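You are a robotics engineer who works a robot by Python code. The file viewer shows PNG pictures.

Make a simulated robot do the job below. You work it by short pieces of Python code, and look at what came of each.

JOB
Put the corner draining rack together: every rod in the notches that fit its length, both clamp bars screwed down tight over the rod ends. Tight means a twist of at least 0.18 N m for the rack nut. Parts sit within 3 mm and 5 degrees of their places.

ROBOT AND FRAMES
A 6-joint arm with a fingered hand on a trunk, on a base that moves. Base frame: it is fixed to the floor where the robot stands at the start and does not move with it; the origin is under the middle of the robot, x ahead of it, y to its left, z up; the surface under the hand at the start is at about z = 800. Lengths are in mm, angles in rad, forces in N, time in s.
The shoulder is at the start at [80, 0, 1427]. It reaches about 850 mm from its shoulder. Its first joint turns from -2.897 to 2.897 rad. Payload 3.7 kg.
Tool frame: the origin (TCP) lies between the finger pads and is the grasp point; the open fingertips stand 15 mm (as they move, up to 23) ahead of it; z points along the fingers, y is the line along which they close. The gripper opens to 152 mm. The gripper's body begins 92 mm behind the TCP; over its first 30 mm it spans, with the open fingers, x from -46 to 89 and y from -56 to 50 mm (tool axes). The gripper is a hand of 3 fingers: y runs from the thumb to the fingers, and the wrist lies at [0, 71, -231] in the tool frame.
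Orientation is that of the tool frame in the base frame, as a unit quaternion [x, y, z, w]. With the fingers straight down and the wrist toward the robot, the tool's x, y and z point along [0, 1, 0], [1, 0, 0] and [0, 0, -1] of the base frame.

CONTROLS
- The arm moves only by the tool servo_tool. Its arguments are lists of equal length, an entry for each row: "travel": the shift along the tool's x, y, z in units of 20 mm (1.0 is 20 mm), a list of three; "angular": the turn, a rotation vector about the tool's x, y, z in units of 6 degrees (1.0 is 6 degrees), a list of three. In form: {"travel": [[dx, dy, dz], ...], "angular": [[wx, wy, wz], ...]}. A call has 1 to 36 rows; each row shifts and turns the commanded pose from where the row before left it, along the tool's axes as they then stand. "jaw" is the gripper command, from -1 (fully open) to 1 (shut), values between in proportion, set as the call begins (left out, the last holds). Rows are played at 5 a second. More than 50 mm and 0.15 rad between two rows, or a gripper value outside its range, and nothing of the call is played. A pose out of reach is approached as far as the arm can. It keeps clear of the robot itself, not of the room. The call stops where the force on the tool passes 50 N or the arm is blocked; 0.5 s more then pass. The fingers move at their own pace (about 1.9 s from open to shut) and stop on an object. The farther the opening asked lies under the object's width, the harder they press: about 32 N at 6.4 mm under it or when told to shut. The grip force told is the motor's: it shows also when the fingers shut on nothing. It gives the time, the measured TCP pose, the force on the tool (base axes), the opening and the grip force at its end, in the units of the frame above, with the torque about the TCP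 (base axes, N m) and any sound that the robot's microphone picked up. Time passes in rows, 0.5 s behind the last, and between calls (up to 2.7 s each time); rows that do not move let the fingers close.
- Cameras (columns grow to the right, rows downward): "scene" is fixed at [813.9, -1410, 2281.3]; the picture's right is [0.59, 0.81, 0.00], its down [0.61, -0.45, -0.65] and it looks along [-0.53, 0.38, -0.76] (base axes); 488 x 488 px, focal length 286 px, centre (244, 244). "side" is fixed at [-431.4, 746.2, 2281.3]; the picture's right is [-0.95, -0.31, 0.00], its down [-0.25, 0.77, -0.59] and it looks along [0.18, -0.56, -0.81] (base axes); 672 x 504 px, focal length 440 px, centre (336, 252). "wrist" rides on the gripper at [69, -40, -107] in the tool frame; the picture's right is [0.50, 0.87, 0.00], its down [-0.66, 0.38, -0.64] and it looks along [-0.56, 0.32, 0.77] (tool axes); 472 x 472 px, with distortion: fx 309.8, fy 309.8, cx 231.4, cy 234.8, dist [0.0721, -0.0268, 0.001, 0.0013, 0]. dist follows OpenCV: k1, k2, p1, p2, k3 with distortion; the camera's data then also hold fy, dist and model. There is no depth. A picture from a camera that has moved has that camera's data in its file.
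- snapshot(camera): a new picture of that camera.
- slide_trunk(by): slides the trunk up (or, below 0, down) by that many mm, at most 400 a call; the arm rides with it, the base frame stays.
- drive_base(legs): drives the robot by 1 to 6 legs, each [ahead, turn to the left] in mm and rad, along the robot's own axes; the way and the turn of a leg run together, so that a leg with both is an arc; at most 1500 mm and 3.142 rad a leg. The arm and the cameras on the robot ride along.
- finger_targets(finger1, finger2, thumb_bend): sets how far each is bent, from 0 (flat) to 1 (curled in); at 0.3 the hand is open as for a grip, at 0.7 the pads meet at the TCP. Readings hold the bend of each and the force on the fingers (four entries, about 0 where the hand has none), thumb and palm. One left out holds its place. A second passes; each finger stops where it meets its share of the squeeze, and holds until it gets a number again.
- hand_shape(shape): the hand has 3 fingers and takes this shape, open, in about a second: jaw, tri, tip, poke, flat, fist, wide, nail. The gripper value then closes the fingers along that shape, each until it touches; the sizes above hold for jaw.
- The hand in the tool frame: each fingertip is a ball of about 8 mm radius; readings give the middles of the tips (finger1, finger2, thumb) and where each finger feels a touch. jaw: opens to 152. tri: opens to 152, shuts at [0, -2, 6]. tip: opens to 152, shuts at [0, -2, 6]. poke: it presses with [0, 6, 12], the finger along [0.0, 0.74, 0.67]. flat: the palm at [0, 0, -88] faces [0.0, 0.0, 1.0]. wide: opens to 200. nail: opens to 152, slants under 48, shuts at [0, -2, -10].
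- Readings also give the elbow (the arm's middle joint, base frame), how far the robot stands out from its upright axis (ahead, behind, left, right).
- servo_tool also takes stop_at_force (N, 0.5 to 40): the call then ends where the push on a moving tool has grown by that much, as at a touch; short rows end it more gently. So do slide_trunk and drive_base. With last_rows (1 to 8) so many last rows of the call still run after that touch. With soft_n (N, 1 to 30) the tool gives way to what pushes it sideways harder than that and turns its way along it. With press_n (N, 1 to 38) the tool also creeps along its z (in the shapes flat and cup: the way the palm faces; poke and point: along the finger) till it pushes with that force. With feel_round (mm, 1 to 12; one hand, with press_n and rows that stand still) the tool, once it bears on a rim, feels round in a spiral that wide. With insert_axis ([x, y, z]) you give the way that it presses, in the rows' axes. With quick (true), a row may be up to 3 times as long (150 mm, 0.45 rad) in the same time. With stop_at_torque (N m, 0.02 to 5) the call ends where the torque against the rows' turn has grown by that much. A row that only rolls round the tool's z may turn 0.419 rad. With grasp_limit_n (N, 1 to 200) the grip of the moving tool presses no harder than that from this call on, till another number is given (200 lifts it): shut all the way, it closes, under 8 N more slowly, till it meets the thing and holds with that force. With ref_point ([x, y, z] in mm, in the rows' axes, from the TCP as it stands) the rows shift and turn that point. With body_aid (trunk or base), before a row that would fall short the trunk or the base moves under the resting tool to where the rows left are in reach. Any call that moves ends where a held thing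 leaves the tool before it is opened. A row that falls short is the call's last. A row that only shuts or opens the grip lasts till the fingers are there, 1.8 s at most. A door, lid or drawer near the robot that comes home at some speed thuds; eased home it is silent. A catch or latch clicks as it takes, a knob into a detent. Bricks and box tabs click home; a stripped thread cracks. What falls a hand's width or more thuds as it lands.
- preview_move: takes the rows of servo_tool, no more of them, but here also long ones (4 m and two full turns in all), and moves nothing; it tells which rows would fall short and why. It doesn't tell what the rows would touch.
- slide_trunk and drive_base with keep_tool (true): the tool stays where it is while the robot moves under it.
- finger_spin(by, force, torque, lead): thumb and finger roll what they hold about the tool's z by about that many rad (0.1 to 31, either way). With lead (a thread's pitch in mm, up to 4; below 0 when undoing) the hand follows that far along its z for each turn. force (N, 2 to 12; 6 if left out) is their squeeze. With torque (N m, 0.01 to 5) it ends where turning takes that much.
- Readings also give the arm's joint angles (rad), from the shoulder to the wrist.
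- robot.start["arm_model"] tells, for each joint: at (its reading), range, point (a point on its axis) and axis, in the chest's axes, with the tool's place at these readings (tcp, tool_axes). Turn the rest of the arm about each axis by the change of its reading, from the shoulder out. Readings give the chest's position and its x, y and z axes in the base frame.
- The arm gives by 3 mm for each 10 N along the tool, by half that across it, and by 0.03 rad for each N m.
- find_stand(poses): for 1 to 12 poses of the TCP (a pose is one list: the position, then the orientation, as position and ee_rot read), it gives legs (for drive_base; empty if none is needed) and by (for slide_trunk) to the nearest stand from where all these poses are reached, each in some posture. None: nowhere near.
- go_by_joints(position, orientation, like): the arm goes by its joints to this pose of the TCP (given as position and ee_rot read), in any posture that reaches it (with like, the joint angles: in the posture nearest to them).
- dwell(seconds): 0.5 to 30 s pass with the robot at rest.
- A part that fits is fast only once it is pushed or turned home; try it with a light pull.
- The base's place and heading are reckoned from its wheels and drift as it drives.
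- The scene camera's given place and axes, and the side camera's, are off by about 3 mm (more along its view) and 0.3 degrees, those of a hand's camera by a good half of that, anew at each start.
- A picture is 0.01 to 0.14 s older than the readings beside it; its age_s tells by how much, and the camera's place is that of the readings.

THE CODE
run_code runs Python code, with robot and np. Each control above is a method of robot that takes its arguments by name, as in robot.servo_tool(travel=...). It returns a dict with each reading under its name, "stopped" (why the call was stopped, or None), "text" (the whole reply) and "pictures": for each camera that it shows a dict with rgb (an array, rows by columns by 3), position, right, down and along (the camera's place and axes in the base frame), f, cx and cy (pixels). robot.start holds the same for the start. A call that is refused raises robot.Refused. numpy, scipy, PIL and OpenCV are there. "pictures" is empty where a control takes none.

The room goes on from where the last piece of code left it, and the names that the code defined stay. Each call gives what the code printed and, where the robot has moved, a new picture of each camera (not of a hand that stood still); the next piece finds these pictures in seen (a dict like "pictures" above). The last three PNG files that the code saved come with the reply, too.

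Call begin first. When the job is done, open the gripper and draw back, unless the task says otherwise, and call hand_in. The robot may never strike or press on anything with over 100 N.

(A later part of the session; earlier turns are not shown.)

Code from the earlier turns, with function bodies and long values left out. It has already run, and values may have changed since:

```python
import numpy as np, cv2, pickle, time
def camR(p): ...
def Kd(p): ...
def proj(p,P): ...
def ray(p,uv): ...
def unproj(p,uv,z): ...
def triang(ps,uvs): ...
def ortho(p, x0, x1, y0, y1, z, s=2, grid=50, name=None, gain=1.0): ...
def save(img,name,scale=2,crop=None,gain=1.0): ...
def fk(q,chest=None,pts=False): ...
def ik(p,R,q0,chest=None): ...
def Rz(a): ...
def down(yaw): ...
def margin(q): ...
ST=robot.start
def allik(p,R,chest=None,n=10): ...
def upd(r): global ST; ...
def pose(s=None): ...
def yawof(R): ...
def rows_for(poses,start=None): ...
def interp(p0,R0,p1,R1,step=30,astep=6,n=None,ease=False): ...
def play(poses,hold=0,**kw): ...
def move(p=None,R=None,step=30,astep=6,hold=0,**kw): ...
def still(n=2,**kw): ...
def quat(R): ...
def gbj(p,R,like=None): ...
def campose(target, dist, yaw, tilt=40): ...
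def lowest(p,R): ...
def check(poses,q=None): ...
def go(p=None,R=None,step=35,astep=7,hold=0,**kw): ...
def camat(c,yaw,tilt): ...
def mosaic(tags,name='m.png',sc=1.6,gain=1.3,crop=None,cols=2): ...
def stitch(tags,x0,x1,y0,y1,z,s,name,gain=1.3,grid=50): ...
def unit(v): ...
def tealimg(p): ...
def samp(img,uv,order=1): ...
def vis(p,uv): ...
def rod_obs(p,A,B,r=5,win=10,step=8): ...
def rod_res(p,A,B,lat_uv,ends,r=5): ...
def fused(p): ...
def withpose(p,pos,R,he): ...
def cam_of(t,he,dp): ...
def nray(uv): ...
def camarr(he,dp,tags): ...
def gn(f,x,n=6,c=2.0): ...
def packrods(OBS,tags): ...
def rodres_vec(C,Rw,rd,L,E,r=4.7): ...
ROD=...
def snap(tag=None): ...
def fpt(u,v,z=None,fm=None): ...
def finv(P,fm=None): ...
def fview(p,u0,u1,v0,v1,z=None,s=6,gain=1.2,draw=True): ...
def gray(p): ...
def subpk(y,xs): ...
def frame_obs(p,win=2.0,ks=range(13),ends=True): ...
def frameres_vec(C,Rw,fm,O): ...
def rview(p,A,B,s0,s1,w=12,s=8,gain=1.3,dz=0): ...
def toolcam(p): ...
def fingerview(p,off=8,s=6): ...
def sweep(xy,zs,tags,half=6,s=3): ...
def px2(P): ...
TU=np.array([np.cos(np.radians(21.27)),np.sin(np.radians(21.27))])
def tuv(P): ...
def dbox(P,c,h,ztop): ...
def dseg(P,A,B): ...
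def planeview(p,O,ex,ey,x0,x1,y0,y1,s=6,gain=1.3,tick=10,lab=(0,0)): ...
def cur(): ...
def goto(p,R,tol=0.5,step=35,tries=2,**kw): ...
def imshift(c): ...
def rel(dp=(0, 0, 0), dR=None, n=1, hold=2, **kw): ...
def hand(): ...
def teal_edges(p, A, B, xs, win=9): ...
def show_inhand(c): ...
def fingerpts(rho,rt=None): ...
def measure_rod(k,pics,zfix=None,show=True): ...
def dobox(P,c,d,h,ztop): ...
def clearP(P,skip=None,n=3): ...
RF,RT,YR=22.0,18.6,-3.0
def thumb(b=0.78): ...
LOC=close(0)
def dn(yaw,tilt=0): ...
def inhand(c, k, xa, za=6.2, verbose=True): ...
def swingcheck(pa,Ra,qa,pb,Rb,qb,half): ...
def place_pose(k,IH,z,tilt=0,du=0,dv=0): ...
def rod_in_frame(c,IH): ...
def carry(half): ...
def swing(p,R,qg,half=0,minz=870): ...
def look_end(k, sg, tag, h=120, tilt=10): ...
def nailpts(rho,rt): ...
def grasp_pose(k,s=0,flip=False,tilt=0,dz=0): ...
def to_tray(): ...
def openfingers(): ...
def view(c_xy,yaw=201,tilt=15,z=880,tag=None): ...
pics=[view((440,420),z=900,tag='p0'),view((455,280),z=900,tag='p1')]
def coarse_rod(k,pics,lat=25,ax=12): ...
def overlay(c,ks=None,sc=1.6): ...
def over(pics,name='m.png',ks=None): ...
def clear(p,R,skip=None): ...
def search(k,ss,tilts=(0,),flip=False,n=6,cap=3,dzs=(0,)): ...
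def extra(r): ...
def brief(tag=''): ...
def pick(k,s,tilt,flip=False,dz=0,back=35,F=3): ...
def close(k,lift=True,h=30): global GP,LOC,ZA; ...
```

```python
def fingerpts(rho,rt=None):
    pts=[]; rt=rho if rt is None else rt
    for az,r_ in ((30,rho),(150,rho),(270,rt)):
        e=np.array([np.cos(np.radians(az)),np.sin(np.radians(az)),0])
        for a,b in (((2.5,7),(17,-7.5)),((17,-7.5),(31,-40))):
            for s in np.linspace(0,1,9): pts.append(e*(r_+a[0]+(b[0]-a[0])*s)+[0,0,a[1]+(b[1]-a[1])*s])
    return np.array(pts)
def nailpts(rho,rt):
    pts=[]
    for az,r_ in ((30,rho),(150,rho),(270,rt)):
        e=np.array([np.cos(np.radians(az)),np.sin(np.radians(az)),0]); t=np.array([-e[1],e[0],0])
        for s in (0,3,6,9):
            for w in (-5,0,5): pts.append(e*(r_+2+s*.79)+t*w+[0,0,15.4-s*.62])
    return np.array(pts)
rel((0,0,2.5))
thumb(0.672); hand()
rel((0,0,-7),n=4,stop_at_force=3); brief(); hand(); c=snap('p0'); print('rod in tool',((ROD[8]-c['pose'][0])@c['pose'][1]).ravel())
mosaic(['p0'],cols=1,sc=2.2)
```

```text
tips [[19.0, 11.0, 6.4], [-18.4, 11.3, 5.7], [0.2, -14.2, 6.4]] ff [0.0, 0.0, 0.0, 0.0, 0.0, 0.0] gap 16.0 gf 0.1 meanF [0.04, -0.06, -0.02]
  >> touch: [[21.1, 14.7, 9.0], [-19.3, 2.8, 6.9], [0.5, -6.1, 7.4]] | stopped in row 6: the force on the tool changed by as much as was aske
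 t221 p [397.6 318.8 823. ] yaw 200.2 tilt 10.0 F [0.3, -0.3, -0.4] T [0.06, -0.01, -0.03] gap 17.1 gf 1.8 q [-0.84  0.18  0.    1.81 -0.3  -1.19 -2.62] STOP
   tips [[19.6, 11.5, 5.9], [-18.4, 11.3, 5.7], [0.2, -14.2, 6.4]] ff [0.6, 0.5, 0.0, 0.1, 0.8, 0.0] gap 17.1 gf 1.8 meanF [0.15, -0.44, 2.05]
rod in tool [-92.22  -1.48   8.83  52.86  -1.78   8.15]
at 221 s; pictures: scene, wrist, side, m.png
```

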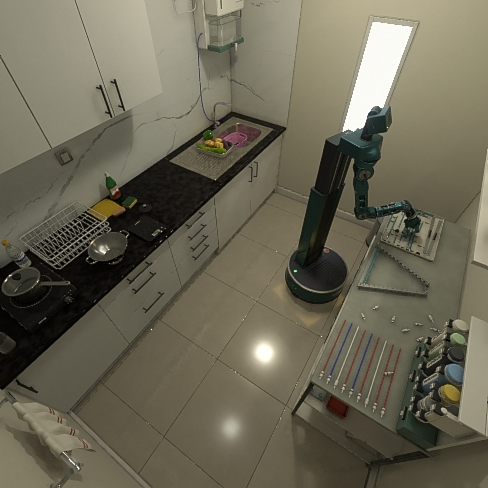

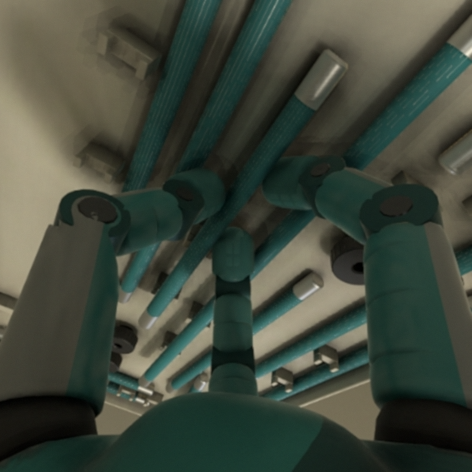

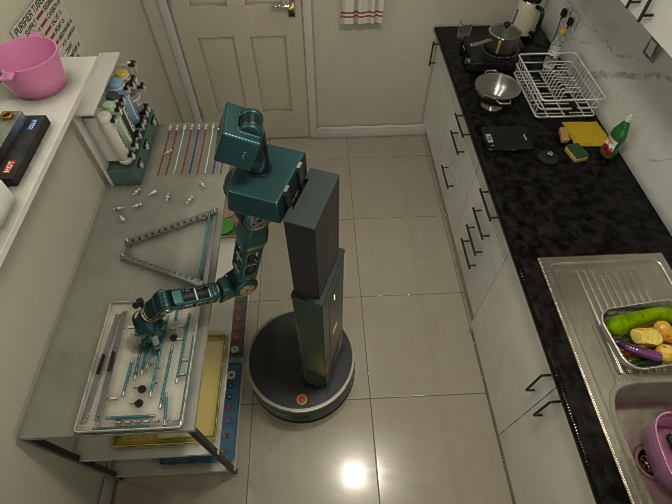

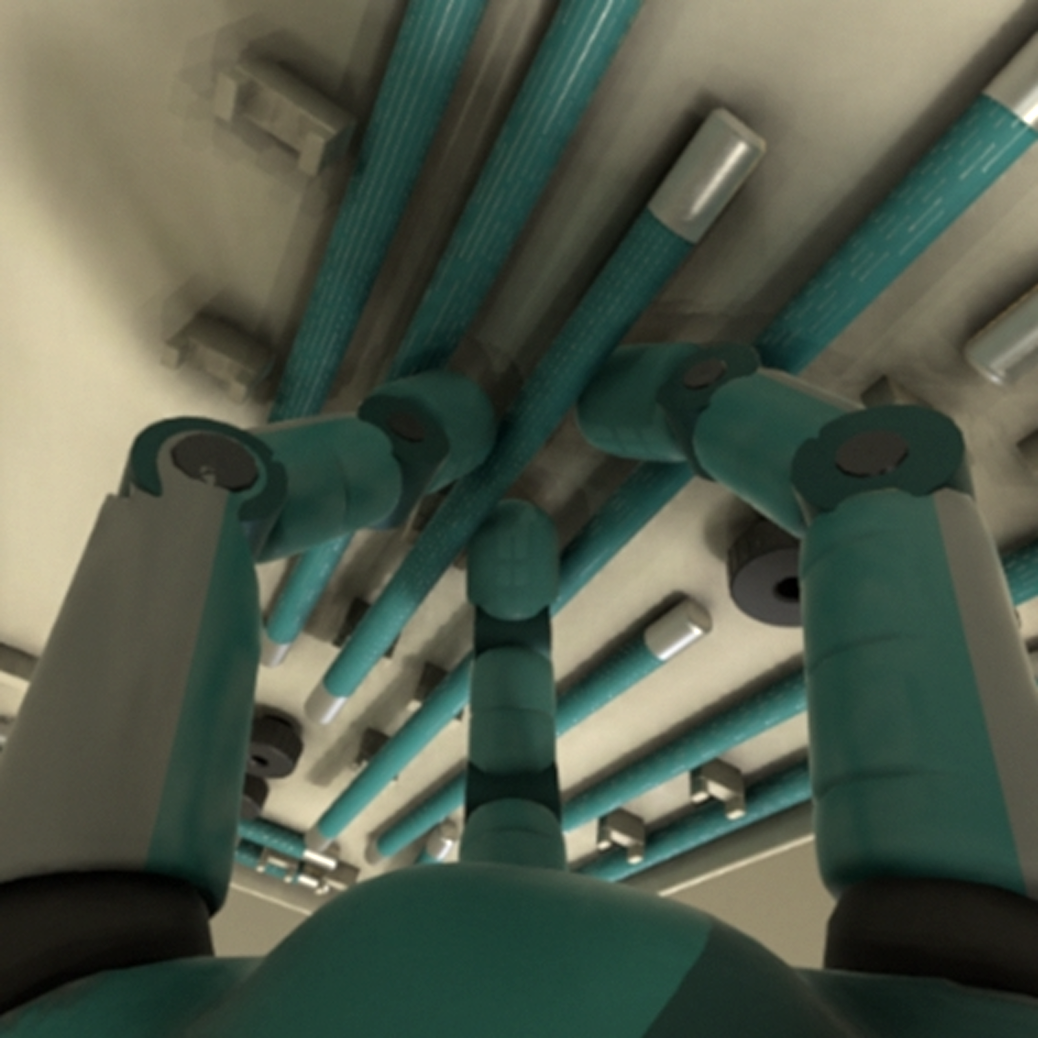

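```python
IH=close(8); brief()
mosaic(['p1','p2'])
```

```text
>> touch: [[18.1, 10.0, 11.5], [-18.7, 4.4, 8.0], [0.5, -4.8, 7.0]]
   tips [[19.8, 10.5, 8.8], [-18.5, 10.7, 4.6], [0.1, -9.4, 4.9]] ff [8.1, 1.9, 0.1, 0.0, 6.8, 0.0] gap 14.4 gf 8.1 meanF [0.46, -0.49, 2.93]
expected in hand [-92.6   -1.87   9.72  52.49  -2.46   9.47]
inhand [-93.09  -2.22  10.04] [51.97  0.31  9.24] n 9 [0, 1] res [ 0.02 -0.15 -0.18 -0.98 -0.05 -0.6  -0.46  0.35]
  >> stopped in row 4: the held thing left the tool; the commanded pose is 
   tips [[15.3, 8.9, 7.0], [-18.8, 11.0, 5.7], [-0.2, 0.0, -0.5]] ff [0.1, 0.1, 0.0, 0.0, 0.0, 0.0] gap 4.6 gf 0.2 meanF [0.46, -0.49, 2.93]
inhand [-90.05  -3.56   9.41] [55.09 -3.85 10.37] n 8 [1] res [ 0.28  0.38  5.11  0.64 -2.69  0.55 -0.04]
 t223 p [396.6 318.7 836.5] yaw 200.2 tilt 10.0 F [-1.1, 0.6, -1.0] T [-0.02, 0.0, -0.01] gap 4.6 gf 0.2 q [-0.84  0.18  0.    1.85 -0.29 -1.24 -2.64] STOP
at 223 s; pictures: scene, wrist, side, m.png
```

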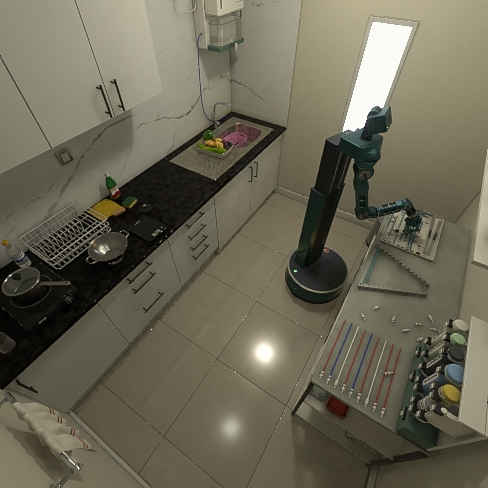

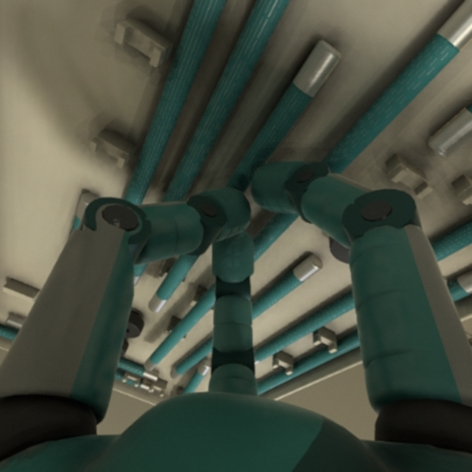

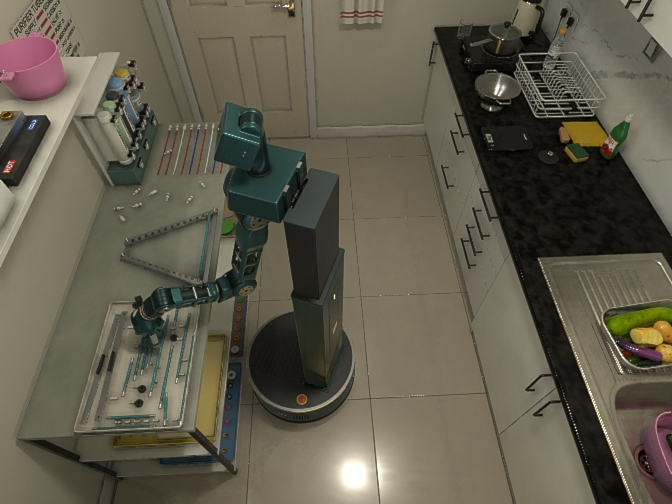

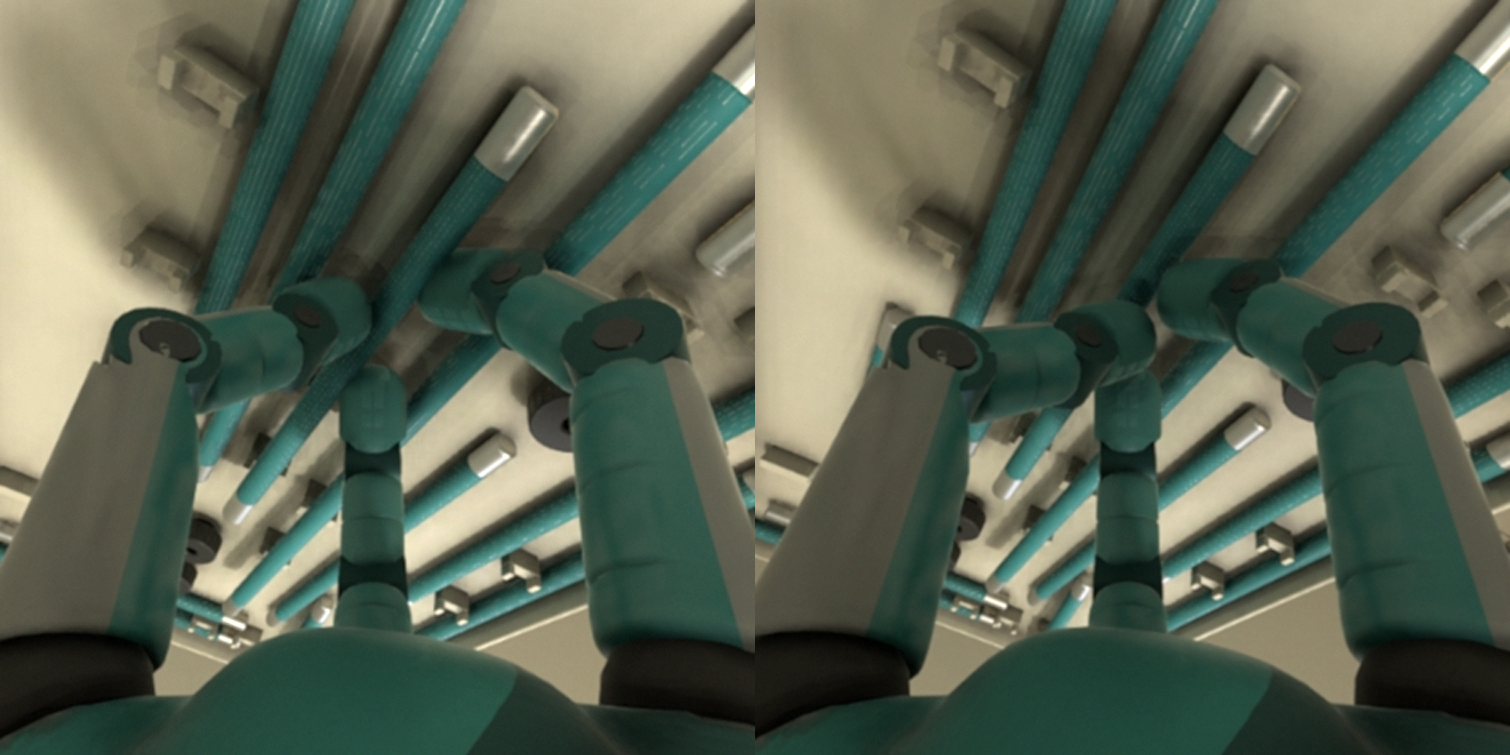

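```python
openfingers(); rel((0,0,40),n=4)
pics=[view((440,420),z=900,tag='p0'),view((440,300),z=900,tag='p1')]
for k in (8,3,5,2): coarse_rod(k,pics,4,8); measure_rod(k,pics)
measure_rod(10,pics); over(pics); search(10,range(-44,41,4),n=4)
```

```text
coarse 8 (np.float64(12.81884147089413), -1, 0, 0)
rod 8 moved [-0.19  1.7  -0.01 -1.21  0.62  0.02] uv [488.41 247.36 487.78 102.47] n [(3, [0]), (6, [1])] rms 0.16
coarse 3 (np.float64(17.705609887022256), 0, 1, -2)
rod 3 moved [-0.29 -0.11 -0.03 -0.55 -0.21 -0.01] uv [530.38 280.38 532.31  25.29] n [(9, []), (12, [])] rms 0.15
coarse 5 (np.float64(17.18122812754744), 1, 4, -2)
rod 5 moved [ 0.43 -0.69 -0.03  0.45 -0.66 -0.01] uv [510.8  260.71 513.58  49.63] n [(7, [0]), (11, [])] rms 0.17
coarse 2 (np.float64(16.002103788073534), 1, -1, -4)
rod 2 moved [ 1.6  -3.29 -0.01  0.43 -3.73 -0.  ] uv [459.49 343.9  456.97  67.17] n [(2, [0]), (10, [])] rms 0.07
rod 10 moved [ 0.01  0.93 -0.   -0.87  0.81  0.  ] uv [555.96 332.56 553.6  231.49] n [(7, [1]), (0, [])] rms 0.01
10 (3.6, -44, 0, 0, [(1.1, 'rod3'), (5.6, 'cr7'), (9.0, 'cr8')])
10 (1.8, -40, 0, 0, [(-0.7, 'rod3'), (8.1, 'cr7'), (11.7, 'bar0')])
10 (-0.2, -36, 0, 0, [(-2.7, 'rod3'), (11.2, 'cr7'), (11.8, 'bar0')])
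10 (-0.5, -32, 0, 0, [(-3.0, 'rod3'), (11.9, 'bar0'), (11.9, 'cr8')])
at 228 s; pictures: scene, wrist, side, m.png
```

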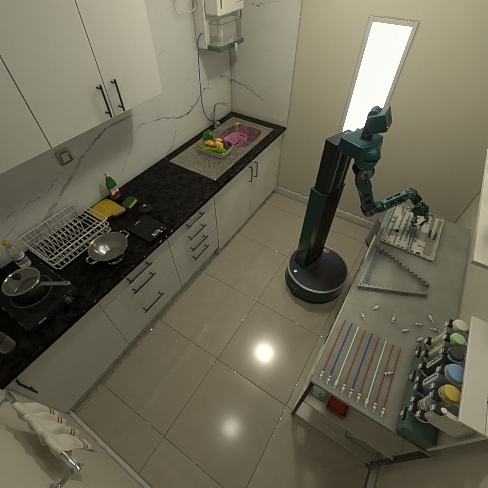

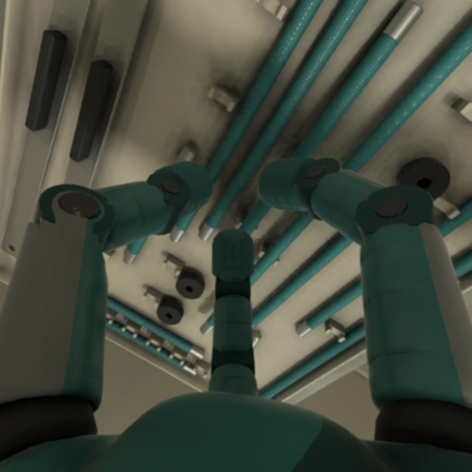

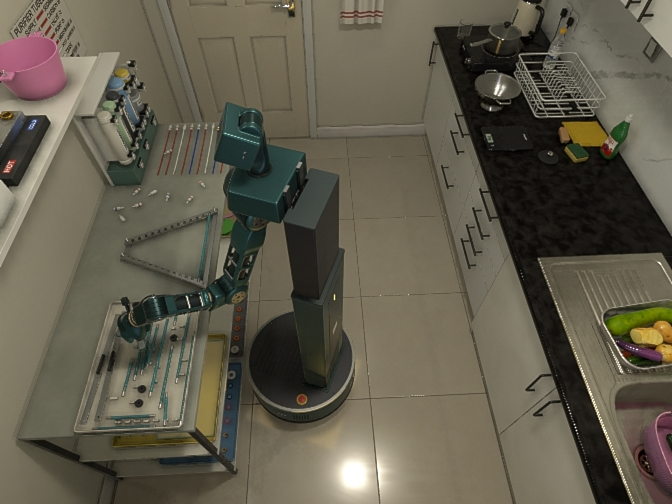

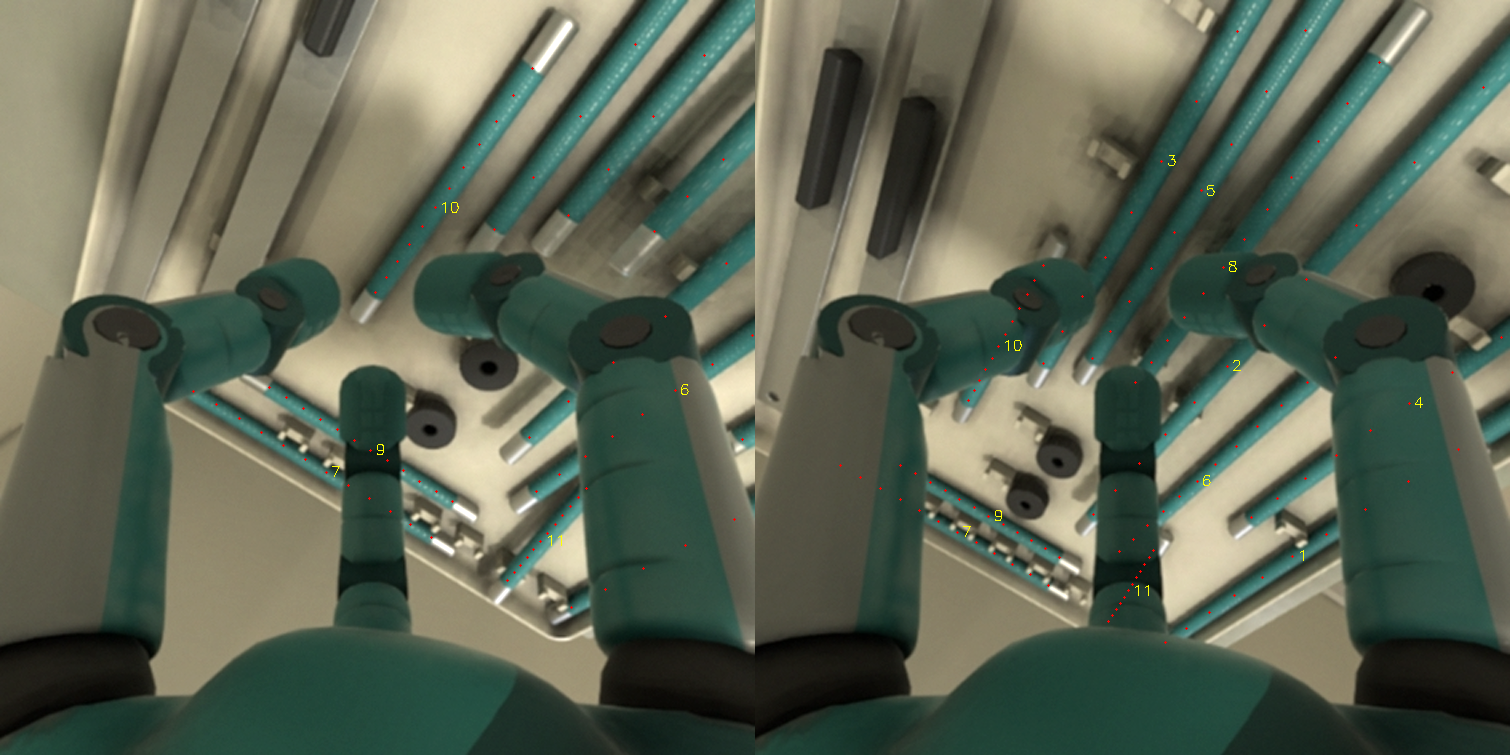

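```python
YR=-2.5; RT=18
thumb(0.655)
p,R=grasp_pose(10,-40); goto(p+[0,0,35],R,tries=1); goto(p+[0,0,14],R,step=8)
r=rel((0,0,-17),n=6,stop_at_force=3); brief(); hand(); c=snap('p0'); print('rod in tool',((ROD[10]-c['pose'][0])@c['pose'][1]).ravel(),c['pose'][0])
still(6,press_n=5); brief(); hand(); c=snap('p1'); print(c['pose'][0])
mosaic(['p0','p1'])
```

```text
>> touch: [[18.1, 9.2, 15.9], [-17.0, 11.3, 15.7], -] | stopped in row 7: the force on the tool changed by as much as was aske
 t235 p [399.3 502.4 820.2] yaw 200.2 tilt 0.2 F [-0.1, -0.1, 2.8] T [0.0, 0.02, 0.03] gap 20.8 gf 1.2 q [-1.08  0.86  0.    0.65 -0.52 -1.02 -2.24] STOP
   tips [[19.1, 12.0, 7.0], [-18.5, 11.3, 6.3], [0.2, -19.2, 6.6]] ff [0.7, 1.4, 0.0, 0.1, 0.0, 0.1] gap 20.8 gf 1.2 meanF [0.41, -0.12, 0.04]
rod in tool [-9.34 -1.31 11.85 91.76 -0.94 11.5 ] [399.45 502.34 820.68]
  >> touch: [[17.0, 8.2, 16.0], -, [2.7, -19.8, 14.6]] | stopped in row 3: the held thing left the tool; the commanded pose is 
 t236 p [398.8 501.7 820.4] yaw 200.2 tilt 0.3 F [0.6, -0.4, 1.9] T [0.02, 0.01, -0.01] gap 18.3 gf 0.9 q [-1.08  0.86  0.    0.64 -0.53 -1.01 -2.24] STOP
   tips [[18.5, 10.1, 7.1], [-18.0, 11.1, 5.2], [0.3, -15.9, 6.1]] ff [0.4, 0.1, 0.0, 0.1, 0.6, 0.1] gap 18.3 gf 0.9 meanF [0.65, 0.5, 2.69]
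[399.19 501.37 820.2 ]
at 236 s; pictures: scene, wrist, side, m.png
```

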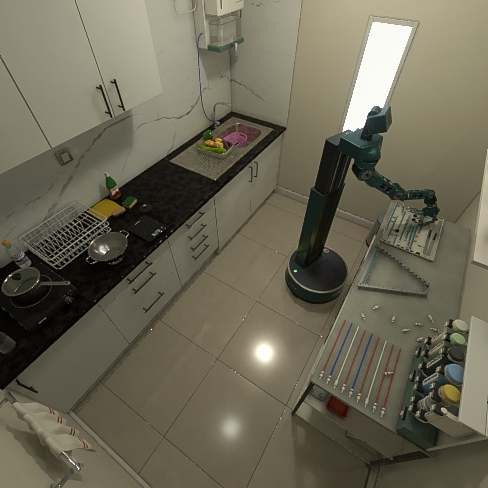

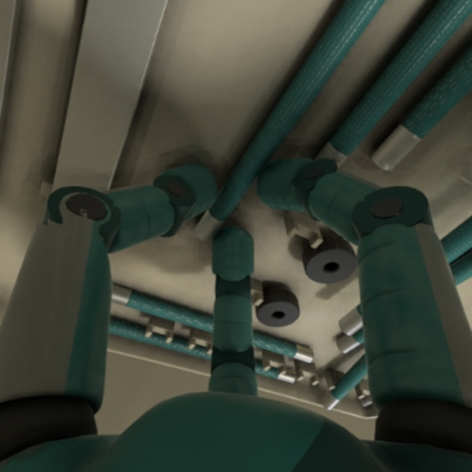

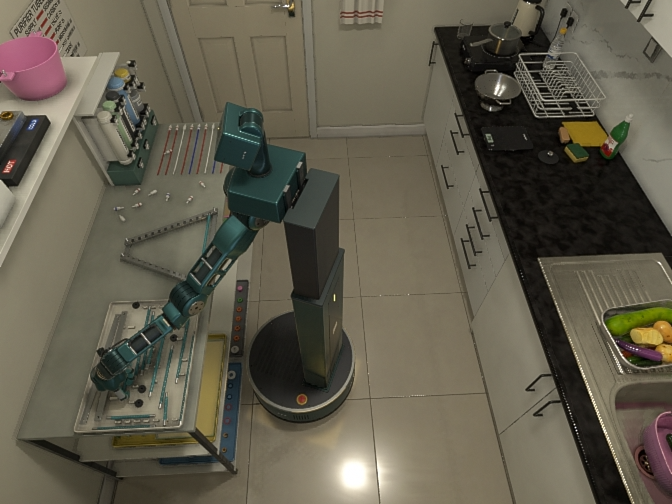

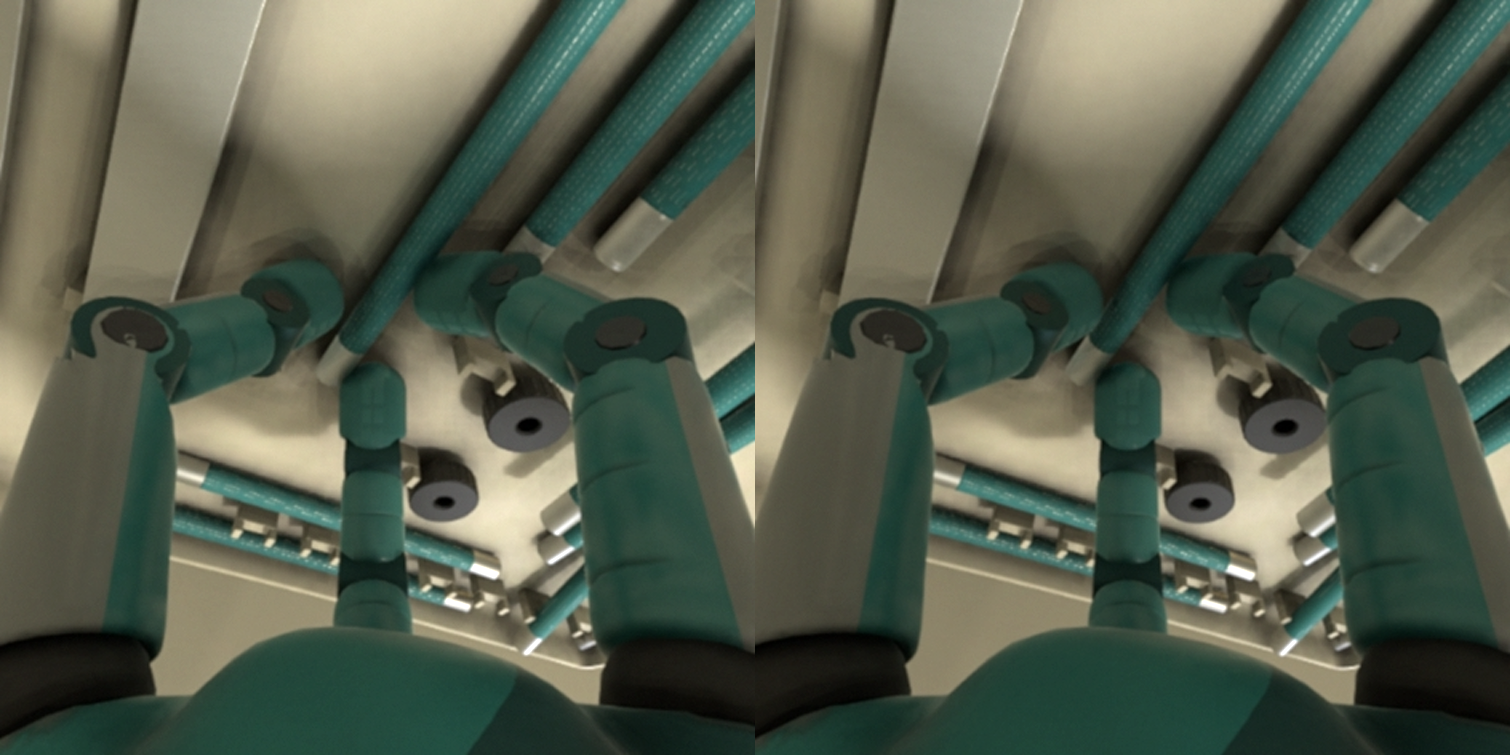

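```python
rel((0,0,-1.5),hold=4); brief(); hand(); print(cur()[0])
thumb(0.70); hand(); print(ST['bend']); c=snap('p0')
thumb(0.70); hand(); print(ST['bend']); 
rel((0,0,3),n=2,hold=3); hand()
rel((0,0,5),n=3,hold=3); hand(); c=snap('p1'); brief()
mosaic(['p0','p1'])
```

```text
>> touch: [[16.0, 6.6, 14.0], [-17.7, 9.9, 16.1], [0.5, -20.2, 16.8]] | stopped in row 5: the held thing left the tool; the commanded pose is 
 t237 p [399.3 501.8 820.2] yaw 200.2 tilt 0.1 F [-0.8, 0.0, 0.9] T [0.0, -0.01, 0.0] gap 17.5 gf 0.3 q [-1.08  0.87  0.    0.63 -0.53 -1.01 -2.24] STOP
   tips [[16.8, 10.2, 6.1], [-19.4, 10.9, 5.8], [0.4, -18.5, 5.9]] ff [0.4, 0.5, 0.0, 0.1, 0.4, 0.1] gap 17.5 gf 0.3 meanF [0.13, -0.45, 4.09]
[399.67 502.33 820.28]
  >> touch: [-, -, [1.3, -13.2, 16.1]]
   tips [[19.3, 11.5, 5.6], [-19.4, 10.9, 5.8], [-0.3, -13.8, 7.9]] ff [0.1, 0.1, 0.1, 0.0, 2.7, 0.0] gap 15.5 gf 1.3 meanF [0.79, -0.12, 1.72]
[0.63, 0.63, 0.69]
  >> touch: [[16.8, 3.6, 8.8], [-16.9, 4.2, 9.3], [0.6, -4.4, 7.8]]
   tips [[17.1, 10.3, 5.1], [-16.8, 9.9, 4.5], [-0.1, -9.7, 4.9]] ff [1.8, 1.5, 0.0, 0.0, 2.4, 0.0] gap 10.8 gf 3.0 meanF [0.18, 0.09, 3.3]
[0.64, 0.64, 0.67]
  >> touch: [[21.3, 5.2, 11.1], [-20.0, 5.4, 13.2], [-0.3, -2.2, 11.5]]
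   tips [[21.4, 11.9, 7.1], [-19.3, 11.9, 6.9], [-0.2, -5.4, 7.0]] ff [0.6, 0.8, 0.0, 0.1, 2.6, 0.0] gap 13.0 gf 2.3 meanF [0.95, -0.35, 2.34]
  >> stopped in row 5: the held thing left the tool; the commanded pose is 
   tips [[19.4, 11.7, 6.8], [-18.6, 11.1, 5.8], [0.3, -9.0, 5.8]] ff [0.1, 0.1, 0.0, 0.0, 0.0, 0.1] gap 12.7 gf 0.1 meanF [-0.8, 0.46, 1.12]
 t242 p [400.  503.  825.2] yaw 200.2 tilt 0.1 F [0.1, -0.6, 0.6] T [-0.02, 0.0, 0.05] gap 12.7 gf 0.1 q [-1.08  0.85  0.    0.69 -0.52 -1.04 -2.26] STOP
at 242 s; pictures: scene, wrist, side, m.png
```

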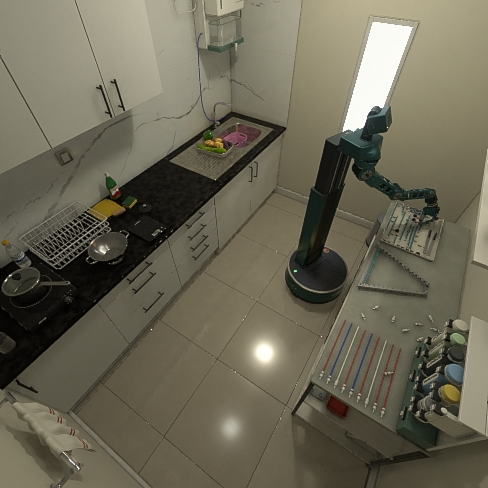

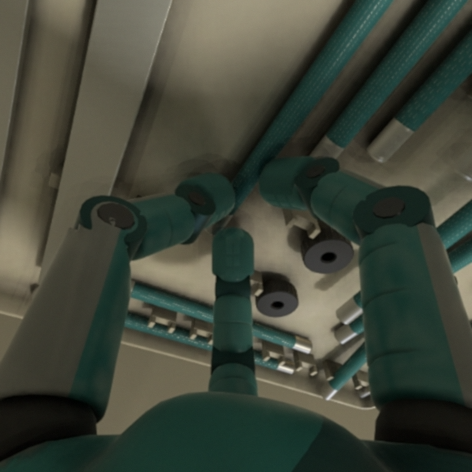

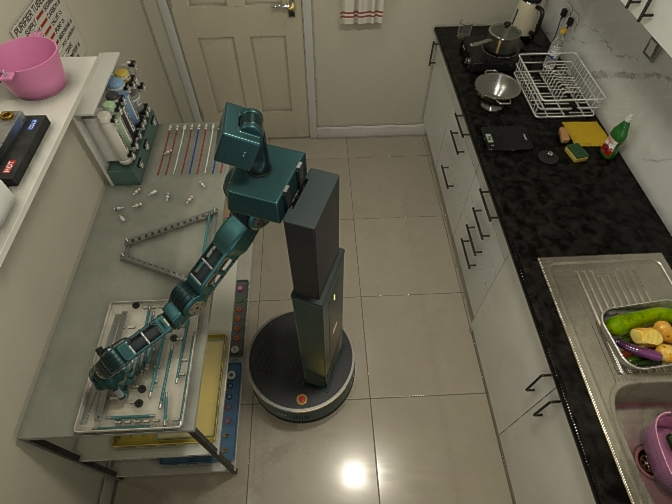

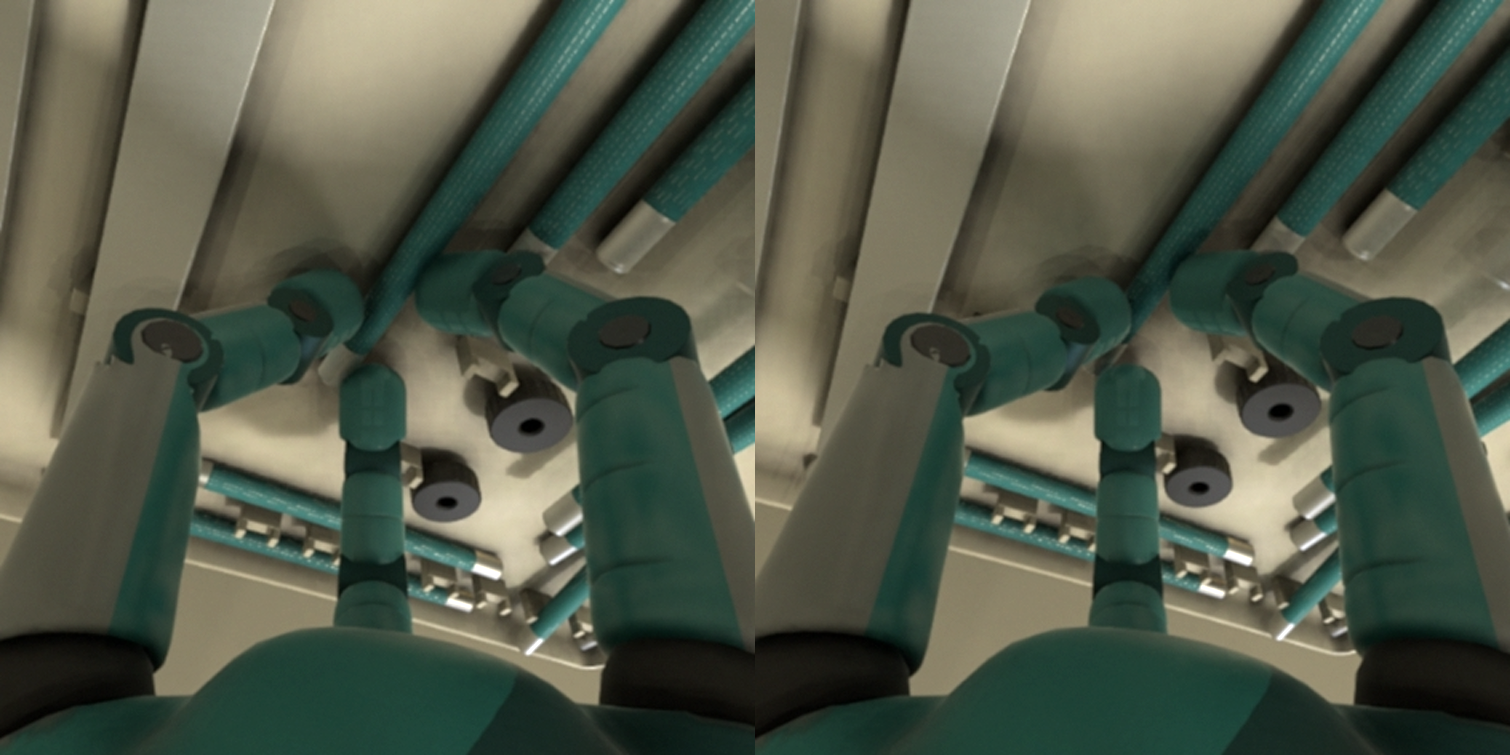

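```python
rel((0,0,4)); still(6,jaw=0.66); hand()
rel(np.r_[TU*1.5,0]); c=snap('p0'); print('rod in tool',((ROD[10]-c['pose'][0])@c['pose'][1]).ravel())
r=rel((0,0,-12),n=4,stop_at_force=2.5); brief(); hand()
still(10,jaw=1,grasp_limit_n=5,press_n=3); brief(); hand(); snap('p1')
rel((0,0,16),n=2,hold=3); brief(); hand(); snap('p2')
mosaic(['p0','p1','p2'],cols=3,sc=2,crop=(110,80,360,330))
```

```text
tips [[17.9, 10.2, 7.1], [-18.6, 10.0, 6.0], [0.1, -20.7, 5.5]] ff [0.1, 0.1, 0.1, 0.1, 0.0, 0.1] gap 24.3 gf 0.0 meanF [0.15, -0.03, -0.13]
rod in tool [-9.51  0.61 22.67 91.59  1.03 22.45]
  >> stopped in row 3: the force on the tool changed by as much as was aske
 t246 p [401.4 503.9 828.2] yaw 200.2 tilt 0.1 F [0.3, -0.3, 0.2] T [-0.02, 0.01, 0.0] gap 24.8 gf 0.1 q [-1.08  0.86  0.    0.68 -0.52 -1.04 -2.26] STOP
   tips [[17.4, 10.6, 6.2], [-18.6, 10.0, 6.0], [0.1, -20.7, 5.5]] ff [0.0, 0.0, 0.1, 0.0, 0.0, 0.0] gap 24.8 gf 0.1 meanF [0.29, 0.17, -0.51]
 t249 p [401.3 503.4 828.7] yaw 200.2 tilt 0.2 F [-0.2, 0.8, 2.5] T [0.01, -0.07, -0.03] gap 0.0 gf 5.3 q [-1.08  0.86  0.    0.69 -0.52 -1.05 -2.26] 
   tips [[6.7, 4.4, 7.4], [-6.8, 4.0, 6.7], [-0.1, -6.5, 7.0]] ff [0.0, 0.0, 0.0, 0.0, 0.0, 0.1] gap 0.0 gf 5.3 meanF [0.04, -0.06, 3.16]
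 t250 p [400.1 501.9 843.2] yaw 200.2 tilt 0.1 F [0.3, 0.8, 0.2] T [-0.01, 0.01, 0.03] gap 0.0 gf 5.1 q [-1.08  0.84  0.    0.77 -0.5  -1.11 -2.3 ] 
   tips [[6.7, 4.4, 7.4], [-6.8, 4.0, 6.7], [-0.1, -6.5, 7.0]] ff [0.0, 0.1, 0.0, 0.1, 0.0, 0.0] gap 0.0 gf 5.1 meanF [0.09, -0.25, -0.08]
at 250 s; pictures: scene, wrist, side, m.png
```

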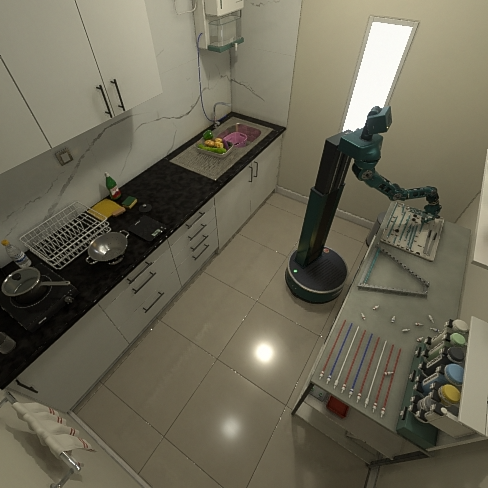

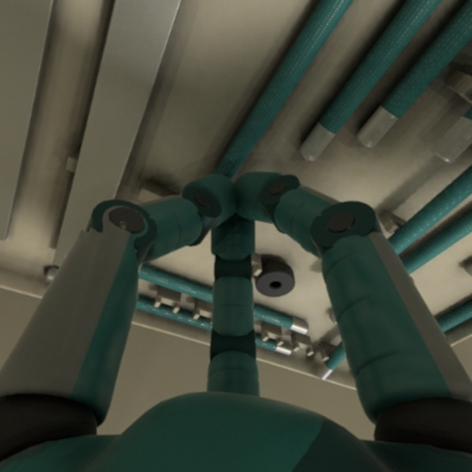

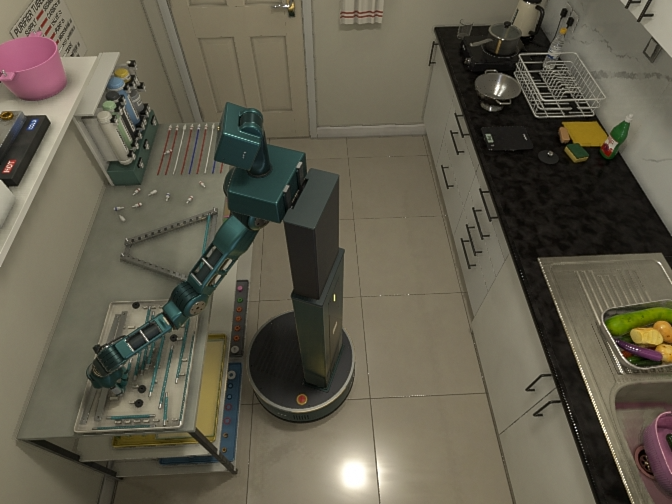

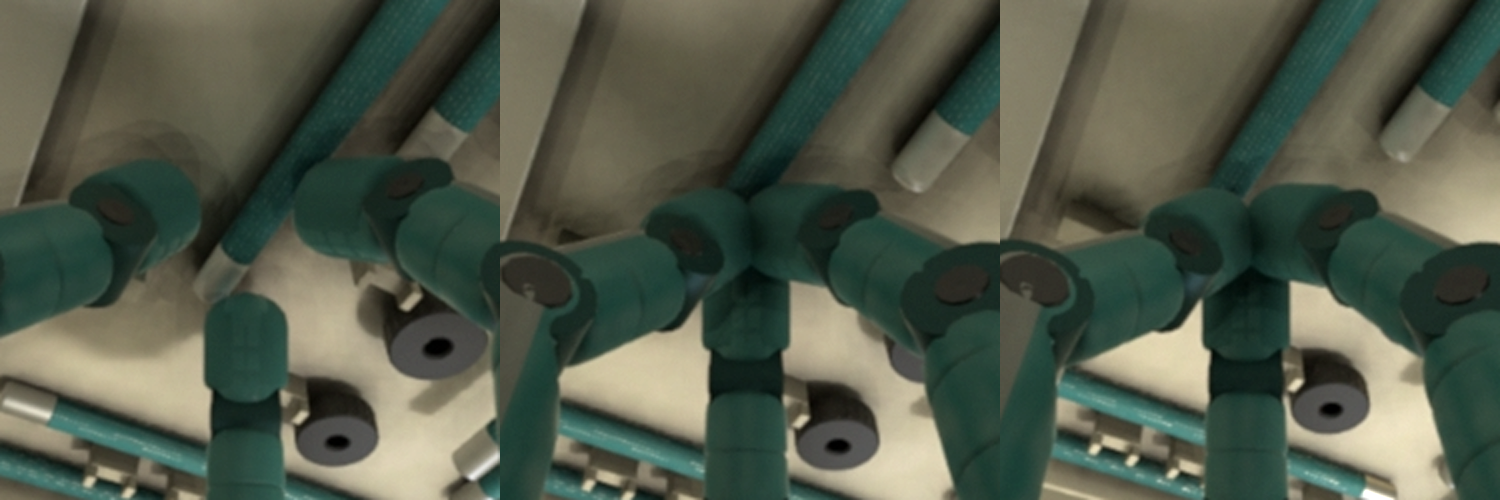

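```python
still(6,jaw=0.66); rel((0,0,30),n=2)
pics=[view((450,440),z=890,tag='p0')]
coarse_rod(10,pics,12,16); measure_rod(10,pics); over(pics)
YR=-4.5; RT=20.5; RF=21
search(10,range(-44,41,4),n=4)
```

```text
coarse 10 (np.float64(9.425276097574907), 7, 5, 2)
rod 10 moved [-1.52 -0.55  0.   -0.08 -0.02  0.  ] uv [561.3  330.44 558.47 229.38] n [(8, [])] rms 0.02
10 (3.0, -16, 0, 0, [(0.5, 'rod3'), (6.2, 'cr8'), (7.5, 'bar0')])
10 (3.1, -20, 0, 0, [(0.6, 'rod3'), (7.5, 'bar0'), (7.6, 'cr8')])
10 (2.8, -12, 0, 0, [(0.3, 'rod3'), (5.5, 'cr8'), (7.6, 'bar0')])
10 (2.7, -8, 0, 0, [(0.2, 'rod3'), (5.4, 'cr8'), (7.7, 'bar0')])
at 254 s; pictures: scene, wrist, side, m.png
```

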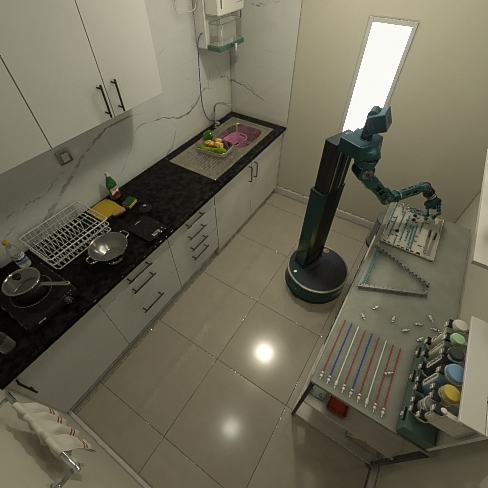

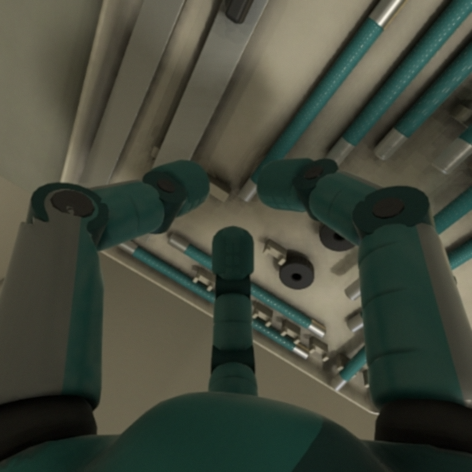

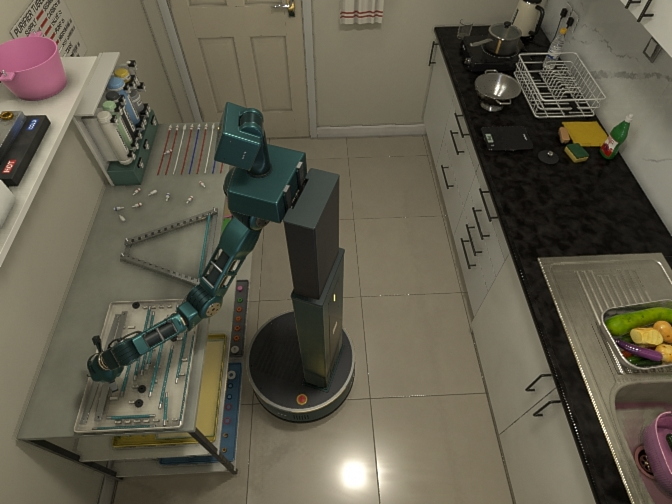

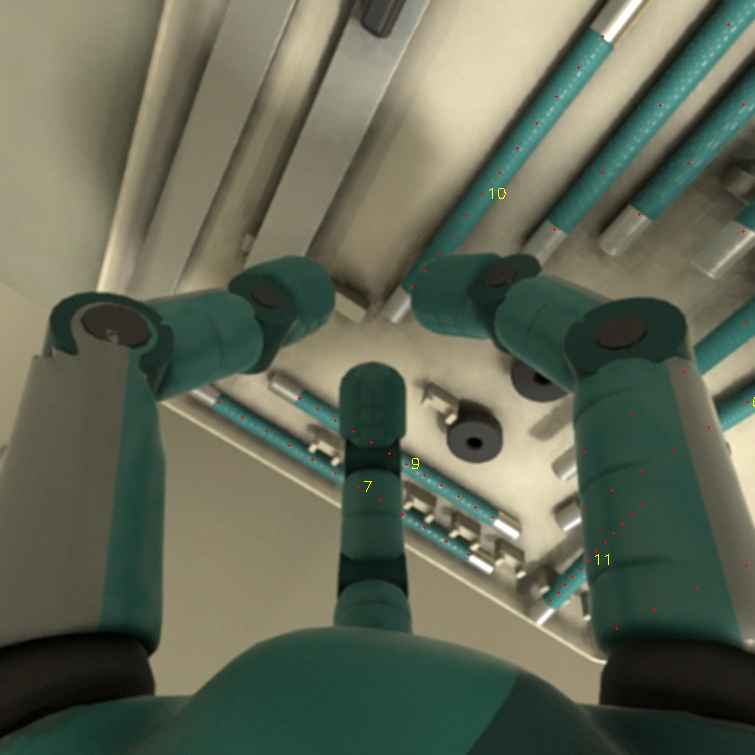

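```python
def rodtool(k,c=None):
    c=c or snap(); return ((ROD[k]-c['pose'][0])@c['pose'][1]).ravel()
def touchdown(ztarget,F=3):
    for i in range(3):
        z=cur()[0][2]
        if z<ztarget+1.2: break
        rel((0,0,ztarget-1.5-z),n=max(2,int((z-ztarget)/3)),stop_at_force=F)
        if 'touch' in ST['text']: break
    brief('td'); hand()
p,R=grasp_pose(10,-8); goto(p+[0,0,35],R,tries=1); goto(p+[0,0,14],R,step=8)
touchdown(820); print(rodtool(10)); snap('p0')
still(10,jaw=1,grasp_limit_n=5,press_n=3); brief(); hand(); snap('p1')
rel((0,0,16),n=2,hold=3); brief(); hand(); snap('p2')
mosaic(['p0','p1','p2'],cols=3,sc=2,crop=(110,80,360,330))
```

```text
>> touch: [-, [-16.7, 9.4, 15.9], -]
td t258 p [413.  470.4 820. ] yaw 199.6 tilt 0.1 F [-1.2, 0.2, 0.8] T [0.02, 0.04, 0.02] gap 27.0 gf 0.0 q [-1.03  0.74  0.    0.88 -0.48 -1.1  -2.35] 
   tips [[18.0, 10.0, 5.5], [-18.6, 10.3, 5.5], [0.4, -20.8, 5.5]] ff [0.1, 1.2, 0.0, 0.0, 0.1, 0.1] gap 27.0 gf 0.0 meanF [0.19, -0.09, 1.01]
[-41.96  -5.05  11.2   59.14  -5.12  11.21]
  >> touch: [[3.2, 1.1, 6.7], [-2.4, 1.5, 6.7], [0.3, -11.1, 8.4]]
 t261 p [412.9 469.9 819.9] yaw 199.6 tilt 0.2 F [0.1, 0.2, 2.7] T [0.0, -0.03, -0.02] gap 9.3 gf 5.5 q [-1.03  0.74  0.    0.88 -0.48 -1.1  -2.35] 
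   tips [[7.2, 3.2, 5.5], [-6.5, 3.4, 5.4], [-0.2, -16.1, 6.5]] ff [5.2, 5.2, 0.0, 0.0, 5.6, 0.1] gap 9.3 gf 5.5 meanF [-0.04, 0.28, 2.74]
  >> stopped in row 4: the held thing left the tool; the commanded pose is 
 t262 p [413.  469.6 831.9] yaw 199.6 tilt 0.1 F [-0.3, 0.1, 0.0] T [0.03, 0.02, -0.04] gap 0.0 gf 0.1 q [-1.03  0.74  0.    0.94 -0.47 -1.15 -2.37] STOP
   tips [[7.1, 4.3, 8.2], [-7.7, 4.2, 7.6], [-0.1, -11.2, 6.1]] ff [0.0, 0.0, 0.1, 0.1, 0.0, 0.0] gap 0.0 gf 0.1 meanF [0.65, 0.23, 0.71]
at 262 s; pictures: scene, wrist, side, m.png
```

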